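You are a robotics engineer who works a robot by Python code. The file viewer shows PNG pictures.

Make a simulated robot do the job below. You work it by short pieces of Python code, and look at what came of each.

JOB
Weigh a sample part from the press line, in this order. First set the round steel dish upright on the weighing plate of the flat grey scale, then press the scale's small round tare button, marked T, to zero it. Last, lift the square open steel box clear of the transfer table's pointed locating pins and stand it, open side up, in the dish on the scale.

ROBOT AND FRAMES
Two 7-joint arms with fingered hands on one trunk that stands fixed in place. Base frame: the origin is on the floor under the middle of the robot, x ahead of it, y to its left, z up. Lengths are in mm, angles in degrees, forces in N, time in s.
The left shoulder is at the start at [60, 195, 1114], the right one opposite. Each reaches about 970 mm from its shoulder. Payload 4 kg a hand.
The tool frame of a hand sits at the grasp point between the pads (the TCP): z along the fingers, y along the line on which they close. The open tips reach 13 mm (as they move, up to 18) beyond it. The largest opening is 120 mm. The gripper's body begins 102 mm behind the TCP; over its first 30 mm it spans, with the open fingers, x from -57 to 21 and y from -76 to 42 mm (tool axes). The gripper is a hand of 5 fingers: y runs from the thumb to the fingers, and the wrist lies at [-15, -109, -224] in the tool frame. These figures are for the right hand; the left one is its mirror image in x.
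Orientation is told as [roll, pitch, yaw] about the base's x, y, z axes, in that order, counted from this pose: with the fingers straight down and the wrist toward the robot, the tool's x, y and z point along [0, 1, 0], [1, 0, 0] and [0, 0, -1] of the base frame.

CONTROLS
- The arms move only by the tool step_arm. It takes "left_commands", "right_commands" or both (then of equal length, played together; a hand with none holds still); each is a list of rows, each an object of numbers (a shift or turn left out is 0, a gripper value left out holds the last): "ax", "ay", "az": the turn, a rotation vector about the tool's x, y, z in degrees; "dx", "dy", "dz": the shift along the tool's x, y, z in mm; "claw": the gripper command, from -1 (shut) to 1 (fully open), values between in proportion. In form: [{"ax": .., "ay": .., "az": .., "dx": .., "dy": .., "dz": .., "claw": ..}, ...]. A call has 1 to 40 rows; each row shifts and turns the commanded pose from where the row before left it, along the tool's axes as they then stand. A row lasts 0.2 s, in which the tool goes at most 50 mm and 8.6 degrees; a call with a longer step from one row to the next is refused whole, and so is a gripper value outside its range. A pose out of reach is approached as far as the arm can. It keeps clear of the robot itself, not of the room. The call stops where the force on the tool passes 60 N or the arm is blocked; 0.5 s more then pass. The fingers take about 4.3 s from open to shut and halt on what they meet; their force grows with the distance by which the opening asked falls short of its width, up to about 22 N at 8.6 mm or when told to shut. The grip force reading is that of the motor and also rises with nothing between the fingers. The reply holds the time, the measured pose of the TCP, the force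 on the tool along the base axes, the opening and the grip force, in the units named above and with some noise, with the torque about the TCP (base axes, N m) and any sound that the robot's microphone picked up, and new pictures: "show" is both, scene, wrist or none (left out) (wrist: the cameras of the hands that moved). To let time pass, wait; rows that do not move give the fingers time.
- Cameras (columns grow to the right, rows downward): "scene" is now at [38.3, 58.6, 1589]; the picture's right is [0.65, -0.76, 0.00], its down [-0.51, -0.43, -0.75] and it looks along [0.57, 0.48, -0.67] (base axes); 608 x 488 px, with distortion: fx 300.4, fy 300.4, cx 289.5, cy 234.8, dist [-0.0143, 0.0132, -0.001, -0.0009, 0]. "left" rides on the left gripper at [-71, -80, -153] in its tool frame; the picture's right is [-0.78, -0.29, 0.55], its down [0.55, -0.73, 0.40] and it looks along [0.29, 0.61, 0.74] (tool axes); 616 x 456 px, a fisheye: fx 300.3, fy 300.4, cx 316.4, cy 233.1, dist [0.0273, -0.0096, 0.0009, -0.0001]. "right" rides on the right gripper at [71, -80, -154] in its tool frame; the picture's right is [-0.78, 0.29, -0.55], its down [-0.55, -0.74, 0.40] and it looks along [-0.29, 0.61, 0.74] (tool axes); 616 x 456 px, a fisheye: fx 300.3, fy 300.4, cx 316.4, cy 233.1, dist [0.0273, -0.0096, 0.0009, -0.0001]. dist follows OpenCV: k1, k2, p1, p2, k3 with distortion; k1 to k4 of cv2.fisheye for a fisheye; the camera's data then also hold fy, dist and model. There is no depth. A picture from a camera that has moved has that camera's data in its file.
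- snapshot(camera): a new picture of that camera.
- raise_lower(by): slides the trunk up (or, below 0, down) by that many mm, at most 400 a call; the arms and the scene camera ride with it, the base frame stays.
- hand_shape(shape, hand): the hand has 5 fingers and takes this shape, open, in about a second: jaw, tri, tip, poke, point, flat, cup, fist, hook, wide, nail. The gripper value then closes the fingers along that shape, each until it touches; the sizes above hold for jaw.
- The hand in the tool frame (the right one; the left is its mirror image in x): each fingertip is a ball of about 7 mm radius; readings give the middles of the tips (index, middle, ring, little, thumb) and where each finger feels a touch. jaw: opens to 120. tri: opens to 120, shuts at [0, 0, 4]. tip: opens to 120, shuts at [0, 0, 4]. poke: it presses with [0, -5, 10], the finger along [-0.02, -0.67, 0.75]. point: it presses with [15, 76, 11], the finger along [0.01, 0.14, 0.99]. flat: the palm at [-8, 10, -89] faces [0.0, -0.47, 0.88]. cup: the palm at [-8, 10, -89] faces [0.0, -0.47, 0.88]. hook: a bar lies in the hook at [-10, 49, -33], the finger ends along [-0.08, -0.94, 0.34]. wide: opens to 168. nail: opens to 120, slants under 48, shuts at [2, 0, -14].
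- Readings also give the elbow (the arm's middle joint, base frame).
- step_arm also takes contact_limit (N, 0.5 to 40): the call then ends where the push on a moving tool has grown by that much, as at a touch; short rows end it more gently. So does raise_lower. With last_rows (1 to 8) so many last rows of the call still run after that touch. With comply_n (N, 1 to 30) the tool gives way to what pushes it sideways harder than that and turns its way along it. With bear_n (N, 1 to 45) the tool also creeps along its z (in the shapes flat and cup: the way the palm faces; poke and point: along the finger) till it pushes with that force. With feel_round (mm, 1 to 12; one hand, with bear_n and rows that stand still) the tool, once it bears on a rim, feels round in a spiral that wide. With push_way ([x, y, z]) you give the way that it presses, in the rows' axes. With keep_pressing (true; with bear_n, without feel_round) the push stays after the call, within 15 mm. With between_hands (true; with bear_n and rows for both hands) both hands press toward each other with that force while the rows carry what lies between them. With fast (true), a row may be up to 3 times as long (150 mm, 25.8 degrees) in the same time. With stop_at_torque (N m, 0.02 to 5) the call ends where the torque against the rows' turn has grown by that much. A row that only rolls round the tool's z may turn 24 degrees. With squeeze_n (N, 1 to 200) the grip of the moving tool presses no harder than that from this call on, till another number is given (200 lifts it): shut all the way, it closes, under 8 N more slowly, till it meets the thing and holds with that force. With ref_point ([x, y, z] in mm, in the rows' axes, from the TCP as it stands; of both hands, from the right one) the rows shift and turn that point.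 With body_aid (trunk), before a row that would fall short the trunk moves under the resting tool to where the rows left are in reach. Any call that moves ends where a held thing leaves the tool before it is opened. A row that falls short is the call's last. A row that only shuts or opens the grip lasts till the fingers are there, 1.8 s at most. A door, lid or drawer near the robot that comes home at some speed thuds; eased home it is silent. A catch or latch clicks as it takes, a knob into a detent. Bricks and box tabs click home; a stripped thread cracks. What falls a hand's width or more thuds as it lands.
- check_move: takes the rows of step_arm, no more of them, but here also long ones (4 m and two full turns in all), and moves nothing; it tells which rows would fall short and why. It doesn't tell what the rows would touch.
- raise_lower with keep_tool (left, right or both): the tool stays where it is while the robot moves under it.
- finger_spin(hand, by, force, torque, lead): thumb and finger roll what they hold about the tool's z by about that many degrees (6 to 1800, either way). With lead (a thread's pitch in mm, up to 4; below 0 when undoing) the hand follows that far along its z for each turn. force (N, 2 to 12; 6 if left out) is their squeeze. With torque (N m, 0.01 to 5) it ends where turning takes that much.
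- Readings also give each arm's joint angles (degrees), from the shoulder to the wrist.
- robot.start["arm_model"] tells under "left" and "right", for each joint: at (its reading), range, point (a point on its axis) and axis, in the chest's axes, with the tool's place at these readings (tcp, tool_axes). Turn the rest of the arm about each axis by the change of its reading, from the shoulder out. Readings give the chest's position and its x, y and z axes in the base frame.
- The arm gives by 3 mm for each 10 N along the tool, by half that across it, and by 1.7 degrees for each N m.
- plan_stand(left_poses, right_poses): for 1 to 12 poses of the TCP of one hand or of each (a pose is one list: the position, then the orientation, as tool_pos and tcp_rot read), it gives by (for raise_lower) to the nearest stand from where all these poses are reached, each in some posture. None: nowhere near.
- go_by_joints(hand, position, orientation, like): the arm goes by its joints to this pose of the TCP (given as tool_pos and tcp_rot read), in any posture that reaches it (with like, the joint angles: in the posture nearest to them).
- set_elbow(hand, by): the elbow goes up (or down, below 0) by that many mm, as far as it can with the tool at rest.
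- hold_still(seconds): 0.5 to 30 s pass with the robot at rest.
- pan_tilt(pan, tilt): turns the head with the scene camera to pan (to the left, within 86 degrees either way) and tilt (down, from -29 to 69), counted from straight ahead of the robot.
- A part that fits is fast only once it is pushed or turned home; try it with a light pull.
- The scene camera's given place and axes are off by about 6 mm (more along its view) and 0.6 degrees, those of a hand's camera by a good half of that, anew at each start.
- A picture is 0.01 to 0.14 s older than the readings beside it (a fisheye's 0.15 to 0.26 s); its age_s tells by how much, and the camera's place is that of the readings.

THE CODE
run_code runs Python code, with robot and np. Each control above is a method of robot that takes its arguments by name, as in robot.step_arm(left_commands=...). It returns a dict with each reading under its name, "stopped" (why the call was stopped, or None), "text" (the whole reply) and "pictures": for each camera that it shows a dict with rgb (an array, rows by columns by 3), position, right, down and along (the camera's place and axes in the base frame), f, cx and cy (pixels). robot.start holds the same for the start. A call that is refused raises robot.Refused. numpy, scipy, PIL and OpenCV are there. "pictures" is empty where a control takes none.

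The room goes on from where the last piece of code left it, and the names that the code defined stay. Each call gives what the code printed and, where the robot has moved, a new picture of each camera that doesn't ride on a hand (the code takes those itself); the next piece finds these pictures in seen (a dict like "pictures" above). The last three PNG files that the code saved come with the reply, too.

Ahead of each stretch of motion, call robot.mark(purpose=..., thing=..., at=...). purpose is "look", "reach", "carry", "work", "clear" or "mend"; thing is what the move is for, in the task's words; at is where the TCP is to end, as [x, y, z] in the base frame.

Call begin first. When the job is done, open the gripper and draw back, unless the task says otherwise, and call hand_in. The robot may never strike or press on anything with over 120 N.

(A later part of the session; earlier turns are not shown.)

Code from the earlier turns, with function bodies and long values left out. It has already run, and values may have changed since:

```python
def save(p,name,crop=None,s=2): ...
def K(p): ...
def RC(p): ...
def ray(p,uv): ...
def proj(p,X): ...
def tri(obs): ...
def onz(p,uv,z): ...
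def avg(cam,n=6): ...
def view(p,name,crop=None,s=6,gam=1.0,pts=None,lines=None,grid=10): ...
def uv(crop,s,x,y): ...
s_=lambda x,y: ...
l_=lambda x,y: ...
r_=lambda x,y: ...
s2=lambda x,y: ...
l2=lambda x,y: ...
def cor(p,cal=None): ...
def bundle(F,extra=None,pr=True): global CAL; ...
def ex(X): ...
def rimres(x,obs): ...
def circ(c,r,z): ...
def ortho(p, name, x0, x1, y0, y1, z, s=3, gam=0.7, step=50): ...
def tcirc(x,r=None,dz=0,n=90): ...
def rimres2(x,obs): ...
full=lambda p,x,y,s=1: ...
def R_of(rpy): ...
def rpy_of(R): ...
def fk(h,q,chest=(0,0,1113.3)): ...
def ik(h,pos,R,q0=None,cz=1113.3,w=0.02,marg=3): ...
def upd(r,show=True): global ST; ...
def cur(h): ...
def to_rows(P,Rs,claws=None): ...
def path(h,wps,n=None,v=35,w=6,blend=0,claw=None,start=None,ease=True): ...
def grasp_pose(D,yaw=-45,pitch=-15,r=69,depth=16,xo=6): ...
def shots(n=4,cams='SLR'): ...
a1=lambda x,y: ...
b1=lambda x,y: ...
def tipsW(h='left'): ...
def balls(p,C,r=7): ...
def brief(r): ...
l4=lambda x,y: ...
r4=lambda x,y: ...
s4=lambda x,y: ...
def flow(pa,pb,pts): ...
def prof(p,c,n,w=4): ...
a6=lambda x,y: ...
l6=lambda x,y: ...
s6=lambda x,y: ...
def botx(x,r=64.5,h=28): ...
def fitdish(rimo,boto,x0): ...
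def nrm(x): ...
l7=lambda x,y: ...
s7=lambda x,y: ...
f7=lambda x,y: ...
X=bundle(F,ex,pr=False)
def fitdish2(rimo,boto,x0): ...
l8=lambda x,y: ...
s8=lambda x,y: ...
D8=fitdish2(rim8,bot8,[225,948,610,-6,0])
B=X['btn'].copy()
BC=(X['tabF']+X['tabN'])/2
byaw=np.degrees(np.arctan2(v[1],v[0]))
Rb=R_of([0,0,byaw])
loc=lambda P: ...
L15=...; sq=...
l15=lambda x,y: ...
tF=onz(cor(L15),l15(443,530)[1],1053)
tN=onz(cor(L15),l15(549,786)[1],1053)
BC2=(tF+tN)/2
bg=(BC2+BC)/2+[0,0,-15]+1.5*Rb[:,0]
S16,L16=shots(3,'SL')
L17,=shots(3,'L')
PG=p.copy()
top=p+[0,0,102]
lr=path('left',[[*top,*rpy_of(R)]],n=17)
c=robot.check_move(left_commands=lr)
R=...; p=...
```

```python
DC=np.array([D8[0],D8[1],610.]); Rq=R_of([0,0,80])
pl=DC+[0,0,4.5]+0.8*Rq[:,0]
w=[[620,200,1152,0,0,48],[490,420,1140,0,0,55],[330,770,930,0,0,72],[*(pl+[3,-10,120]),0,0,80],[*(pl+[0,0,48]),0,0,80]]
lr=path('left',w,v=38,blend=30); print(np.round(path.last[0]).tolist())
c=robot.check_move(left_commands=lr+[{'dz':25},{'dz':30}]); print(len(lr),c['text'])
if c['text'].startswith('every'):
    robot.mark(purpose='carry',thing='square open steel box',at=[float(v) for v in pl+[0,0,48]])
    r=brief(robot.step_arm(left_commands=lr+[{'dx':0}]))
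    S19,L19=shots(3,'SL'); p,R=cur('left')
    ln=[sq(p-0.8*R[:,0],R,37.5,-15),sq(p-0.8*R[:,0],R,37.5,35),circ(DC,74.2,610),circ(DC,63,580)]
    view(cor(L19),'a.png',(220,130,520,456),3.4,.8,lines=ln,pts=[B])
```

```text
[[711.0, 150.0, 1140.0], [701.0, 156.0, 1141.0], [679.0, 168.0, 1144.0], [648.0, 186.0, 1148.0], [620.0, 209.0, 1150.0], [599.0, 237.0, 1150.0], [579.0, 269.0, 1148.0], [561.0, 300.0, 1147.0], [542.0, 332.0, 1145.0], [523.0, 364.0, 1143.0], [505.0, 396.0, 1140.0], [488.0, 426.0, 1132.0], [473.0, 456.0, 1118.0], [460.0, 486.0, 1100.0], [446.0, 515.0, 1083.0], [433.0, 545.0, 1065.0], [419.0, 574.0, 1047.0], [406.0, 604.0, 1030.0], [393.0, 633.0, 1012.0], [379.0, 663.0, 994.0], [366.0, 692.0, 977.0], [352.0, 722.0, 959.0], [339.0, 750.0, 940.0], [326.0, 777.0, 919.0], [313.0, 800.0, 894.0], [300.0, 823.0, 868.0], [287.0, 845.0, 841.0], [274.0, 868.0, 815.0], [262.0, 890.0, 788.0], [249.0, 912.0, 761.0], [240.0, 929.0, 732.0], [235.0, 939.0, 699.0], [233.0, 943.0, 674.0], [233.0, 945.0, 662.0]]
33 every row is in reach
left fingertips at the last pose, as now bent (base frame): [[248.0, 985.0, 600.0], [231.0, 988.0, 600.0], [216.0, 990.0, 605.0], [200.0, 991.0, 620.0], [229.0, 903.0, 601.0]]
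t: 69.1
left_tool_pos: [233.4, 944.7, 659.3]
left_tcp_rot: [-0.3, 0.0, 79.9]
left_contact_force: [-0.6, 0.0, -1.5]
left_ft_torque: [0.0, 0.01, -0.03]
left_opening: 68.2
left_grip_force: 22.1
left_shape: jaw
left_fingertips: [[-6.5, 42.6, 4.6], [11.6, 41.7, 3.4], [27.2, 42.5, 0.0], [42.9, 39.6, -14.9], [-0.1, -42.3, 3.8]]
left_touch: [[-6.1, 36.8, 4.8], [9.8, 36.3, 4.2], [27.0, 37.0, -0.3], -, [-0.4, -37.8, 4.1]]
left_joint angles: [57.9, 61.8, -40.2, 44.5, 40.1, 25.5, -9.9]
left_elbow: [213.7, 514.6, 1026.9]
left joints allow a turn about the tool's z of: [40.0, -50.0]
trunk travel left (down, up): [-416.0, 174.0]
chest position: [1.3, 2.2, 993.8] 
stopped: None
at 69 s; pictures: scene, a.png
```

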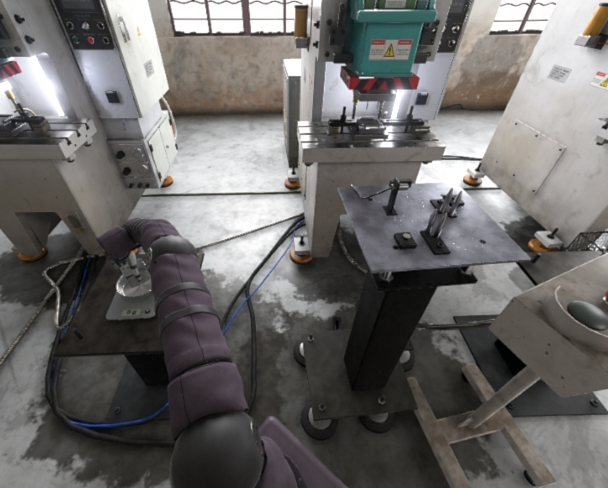

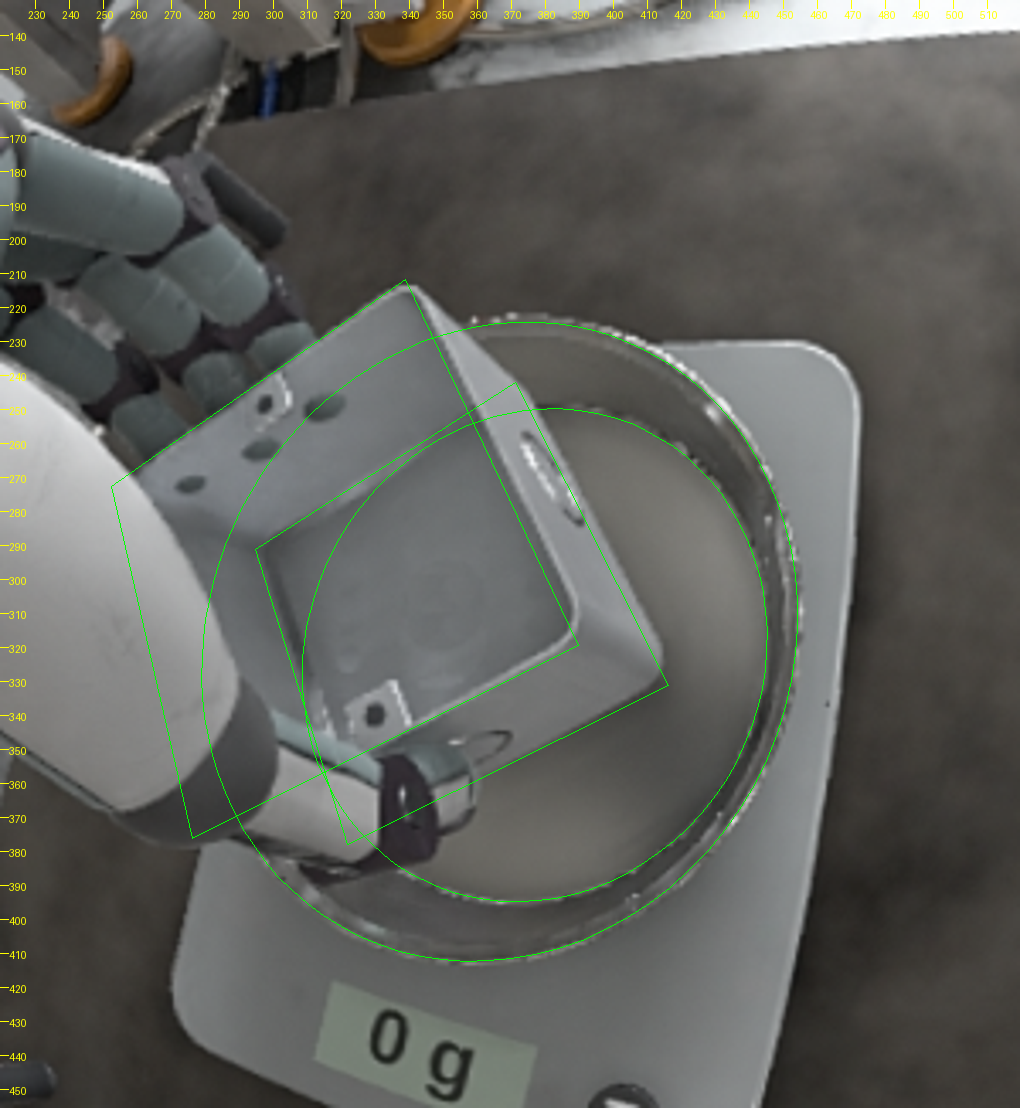

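```python
robot.mark(purpose='carry',thing='square open steel box',at=[float(v) for v in pl])
rows=path('left',[[*(pl+[0,0,8]),0,0,80]],n=7,ease=False)+[{'dz':1.5}]*11
r=brief(robot.step_arm(left_commands=rows,contact_limit=2.5))
L20,=shots(3,'L'); p,R=cur('left')
view(cor(L20),'a.png',(220,130,520,456),3.4,.8,lines=[sq(p-0.8*R[:,0],R,37.5,-15),circ(DC,74.2,610)],pts=[B])
```

```text
t: 72.1
left_tool_pos: [233.8, 946.2, 620.0]
left_tcp_rot: [0.2, -0.1, 79.7]
left_contact_force: [0.3, 0.5, -1.0]
left_ft_torque: [0.01, 0.0, -0.05]
left_opening: 68.2
left_grip_force: 22.4
left_shape: jaw
left_fingertips: [[-6.5, 42.6, 4.6], [11.6, 41.7, 3.4], [27.2, 42.5, 0.0], [42.9, 39.6, -14.9], [-0.1, -42.3, 3.8]]
left_touch: [[-6.2, 37.4, 5.6], [9.6, 37.2, 3.9], [27.4, 37.0, 0.3], -, [0.5, -38.3, 4.1]]
left_joint angles: [59.7, 66.8, -39.2, 40.7, 39.5, 23.5, -8.3]
left_elbow: [208.1, 515.3, 997.1]
left joints allow a turn about the tool's z of: [30.0, -40.0]
trunk travel left (down, up): [-417.0, 173.0]
chest position: [1.3, 2.1, 993.8]
stopped in row 12 (left hand): the force on the tool changed by as much as was asked; the commanded pose now lies on the row's line, as far along as the tool got 
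stopped: stopped in row 12 (left hand): the force on the tool changed by as much as was asked; the commanded pose now lies on the row's line, as far along as the tool got
at 72 s; pictures: scene, a.png
```

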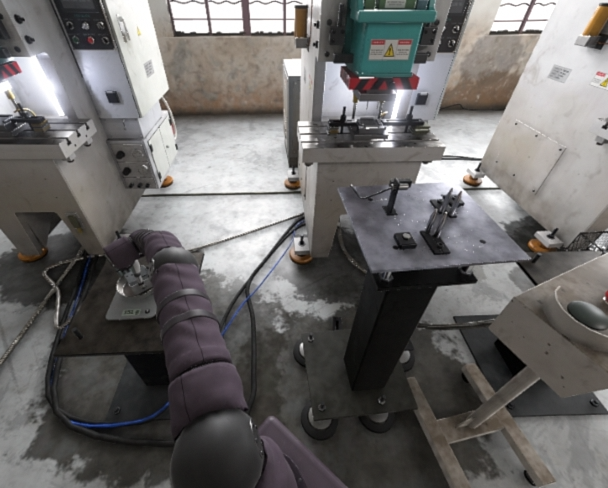

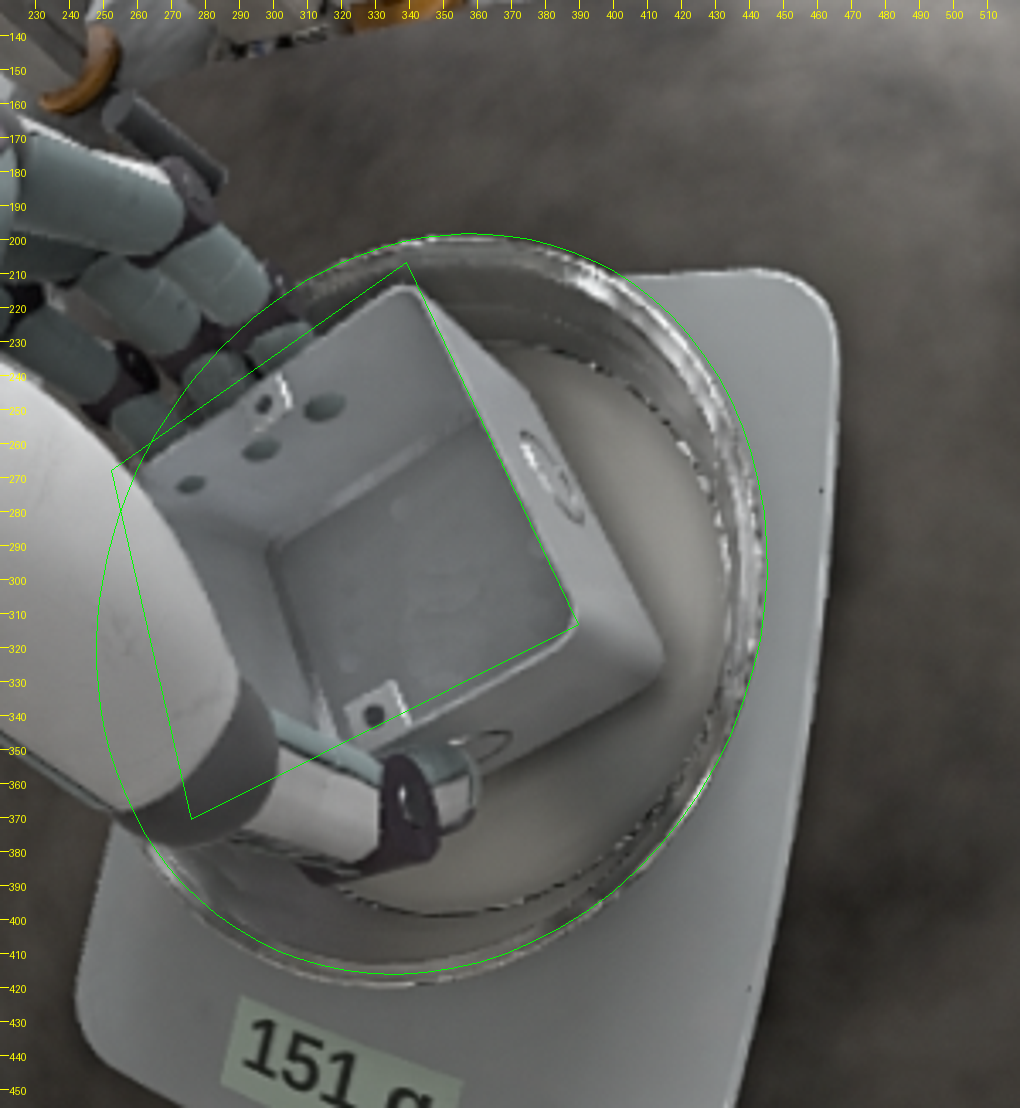

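```python
r=brief(robot.hold_still(seconds=0.5))
L21,=shots(3,'L'); p,R=cur('left')
view(cor(L21),'a.png',(220,130,520,456),3.4,.8,lines=[sq(p-0.8*R[:,0],R,37.5,-15),circ(DC,74.2,610)],pts=[B])
```

```text
t: 72.6
left_tool_pos: [233.8, 946.2, 620.1]
left_tcp_rot: [0.1, -0.1, 79.7]
left_contact_force: [0.3, -0.2, -1.0]
left_mean force: [0.02, 0.11, -0.27]
left_ft_torque: [0.02, -0.02, 0.01]
left_opening: 68.2
left_grip_force: 22.4
left_shape: jaw
left_fingertips: [[-6.5, 42.6, 4.6], [11.6, 41.7, 3.4], [27.2, 42.5, 0.0], [42.9, 39.6, -14.9], [-0.1, -42.3, 3.8]]
left_touch: [[-6.0, 37.1, 5.4], [10.0, 37.0, 4.1], [27.4, 36.9, -0.2], -, [0.5, -37.5, 4.2]]
left_joint angles: [59.7, 66.7, -39.2, 40.8, 39.5, 23.5, -8.3]
left_elbow: [208.1, 515.3, 997.1]
trunk travel left (down, up): [-417.0, 173.0]
chest position: [1.3, 2.2, 993.8] 
stopped: None
at 73 s; pictures: scene, a.png
```

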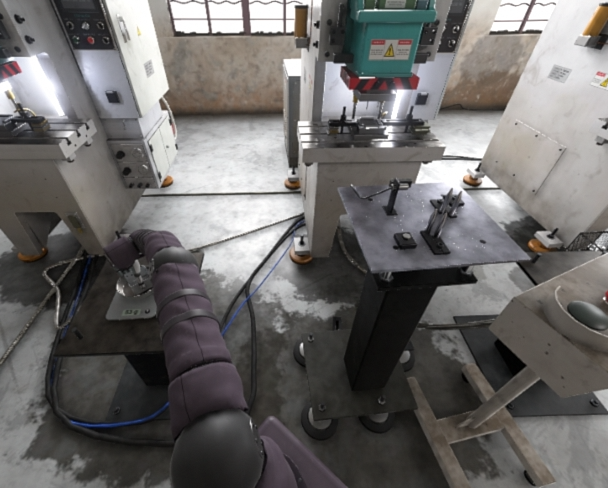

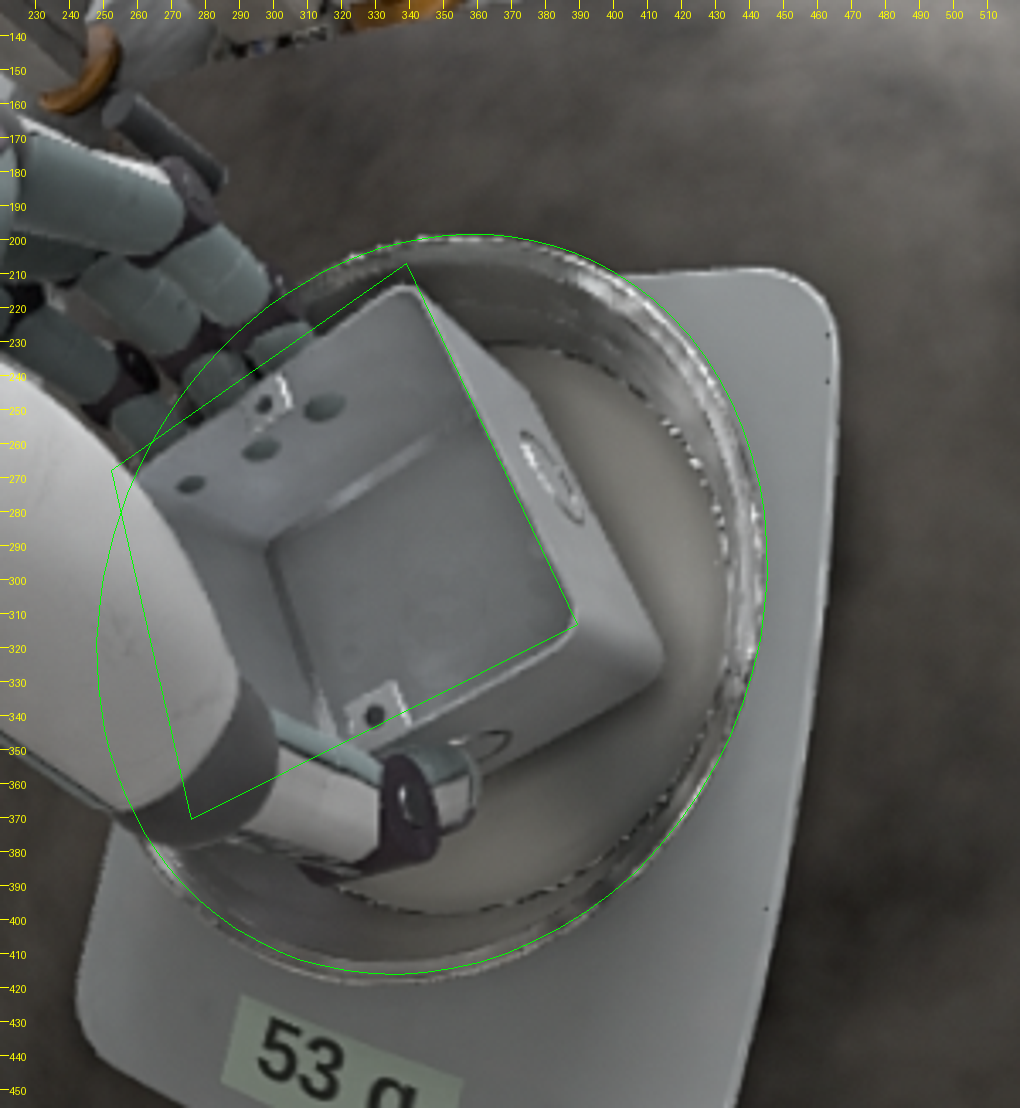

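```python
p,R=cur('left'); end=[245,815,810]
up=path('left',[[*(p+[0,0,65]),0,0,80],[*end,0,0,78]],v=28,blend=12)
c=robot.check_move(left_commands=up); print(c['text'])
if c['text'].startswith('every'):
    robot.mark(purpose='clear',thing='square open steel box',at=end)
    r=brief(robot.step_arm(left_commands=[{'claw':0.58}]+up))
    r=upd(robot.hold_still(seconds=1),False)
    S22,L22=shots(4,'SL')
    view(cor(L22),'a.png',(220,130,520,456),3.4,.8,lines=[circ(DC,74.2,610)],pts=[B])
    view(cor(S22),'b.png',None,2,.8,grid=0)
```

```text
every row is in reach
left fingertips at the last pose, as now bent (base frame): [[261.0, 855.0, 804.0], [245.0, 858.0, 805.0], [229.0, 861.0, 809.0], [213.0, 863.0, 824.0], [238.0, 773.0, 805.0]]
t: 76.2
left_tool_pos: [248.2, 816.1, 807.8]
left_tcp_rot: [0.3, 0.3, 78.5]
left_contact_force: [0.2, -0.5, -0.9]
left_ft_torque: [0.0, -0.02, 0.0]
left_opening: 95.2
left_grip_force: 0.0
left_shape: jaw
left_fingertips: [[-6.6, 53.7, 5.3], [10.7, 53.6, 5.0], [25.9, 55.8, 0.2], [42.8, 58.0, -14.8], [0.5, -55.2, 4.1]]
left_joint angles: [27.8, 31.9, -53.8, 87.6, 34.0, 17.6, -13.8]
left_elbow: [225.9, 407.6, 1219.7]
left joints allow a turn about the tool's z of: [110.0, -120.0]
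trunk travel left (down, up): [-417.0, 173.0]
chest position: [1.3, 1.7, 993.8] 
stopped: None
at 77 s; pictures: scene, a.png, b.png
```

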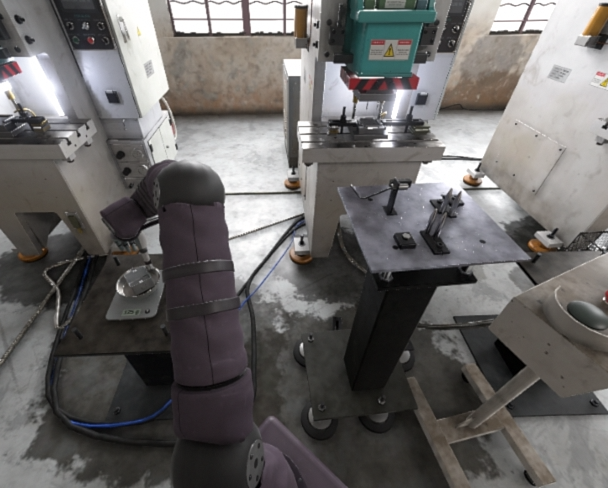

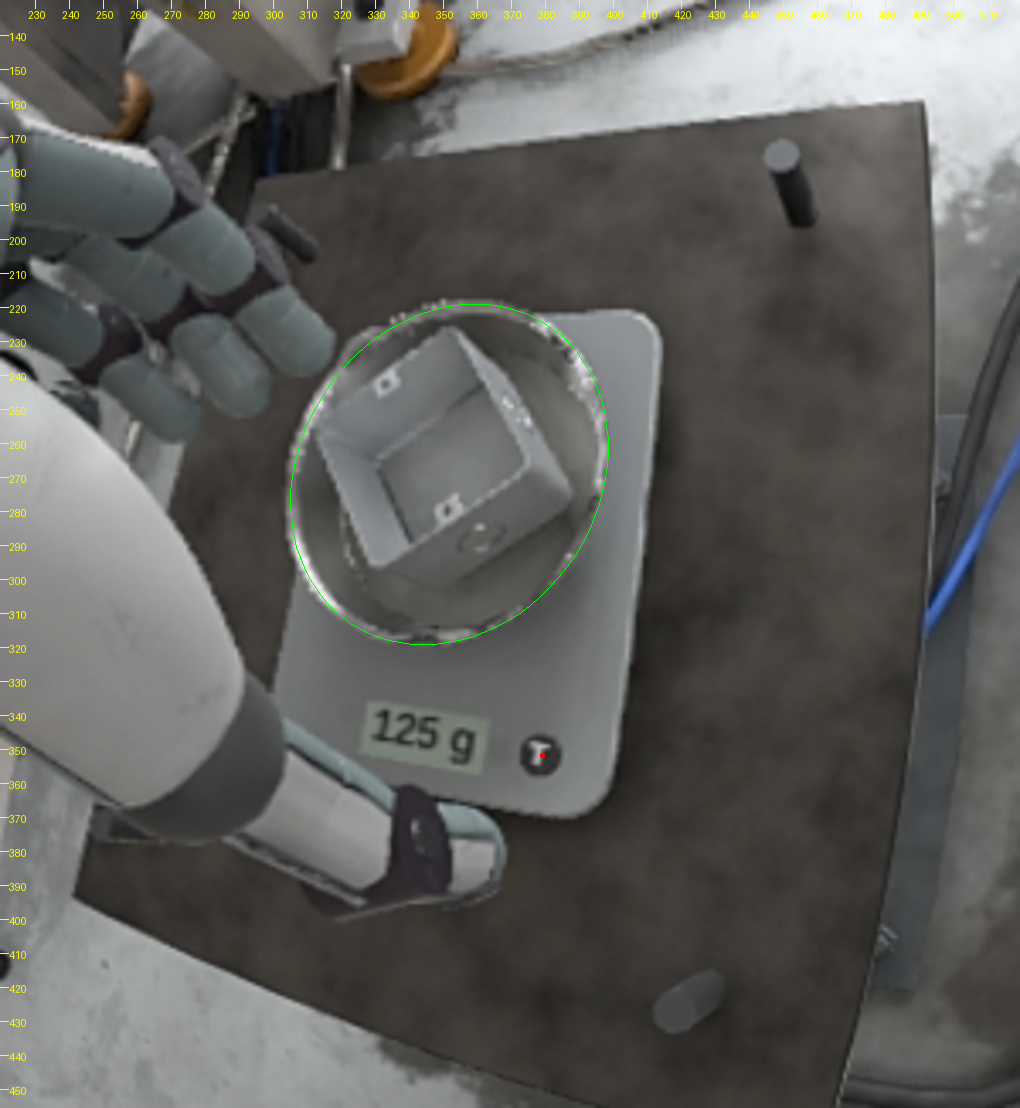

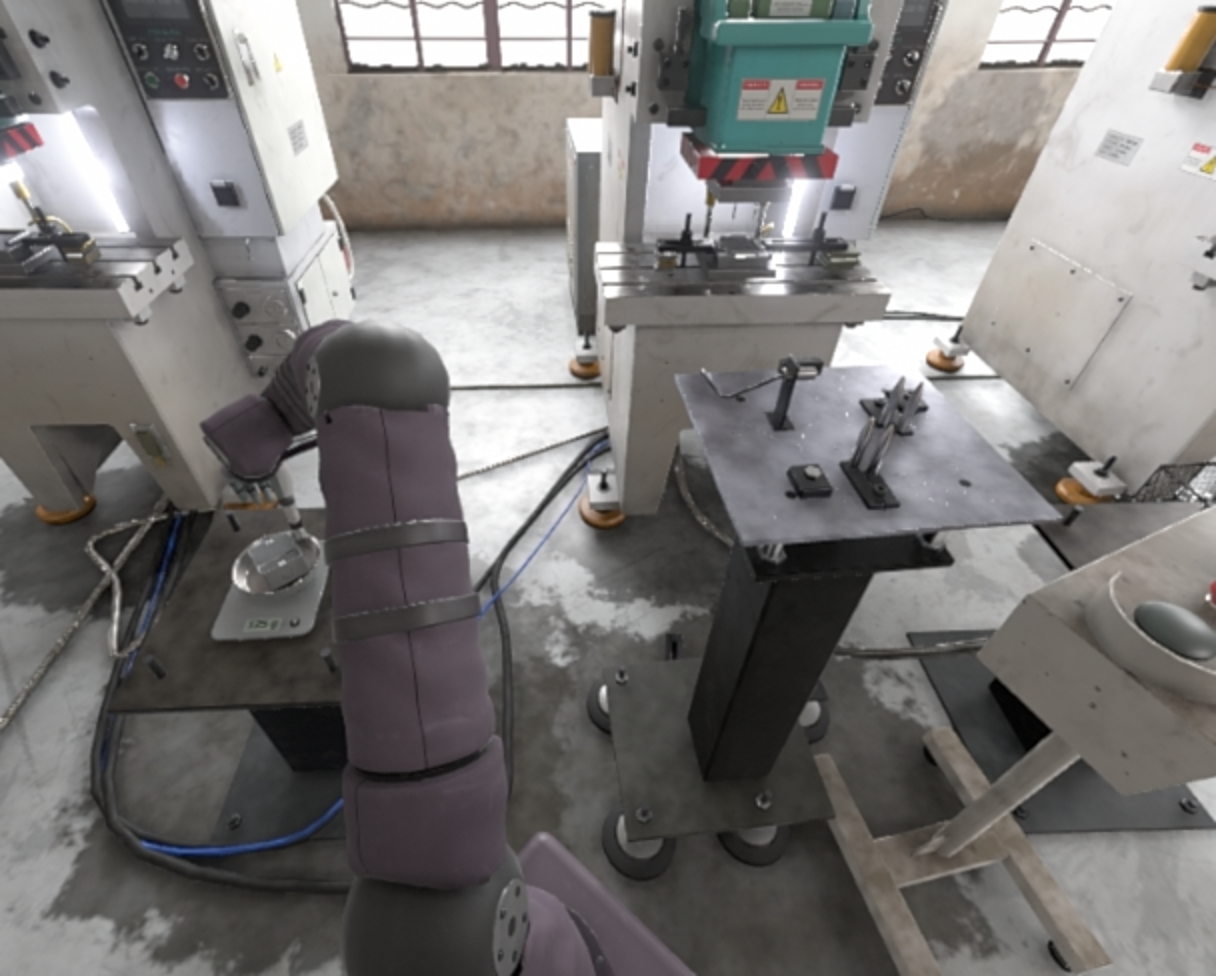

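Request:
hand_in()

```text
Handed in.
```

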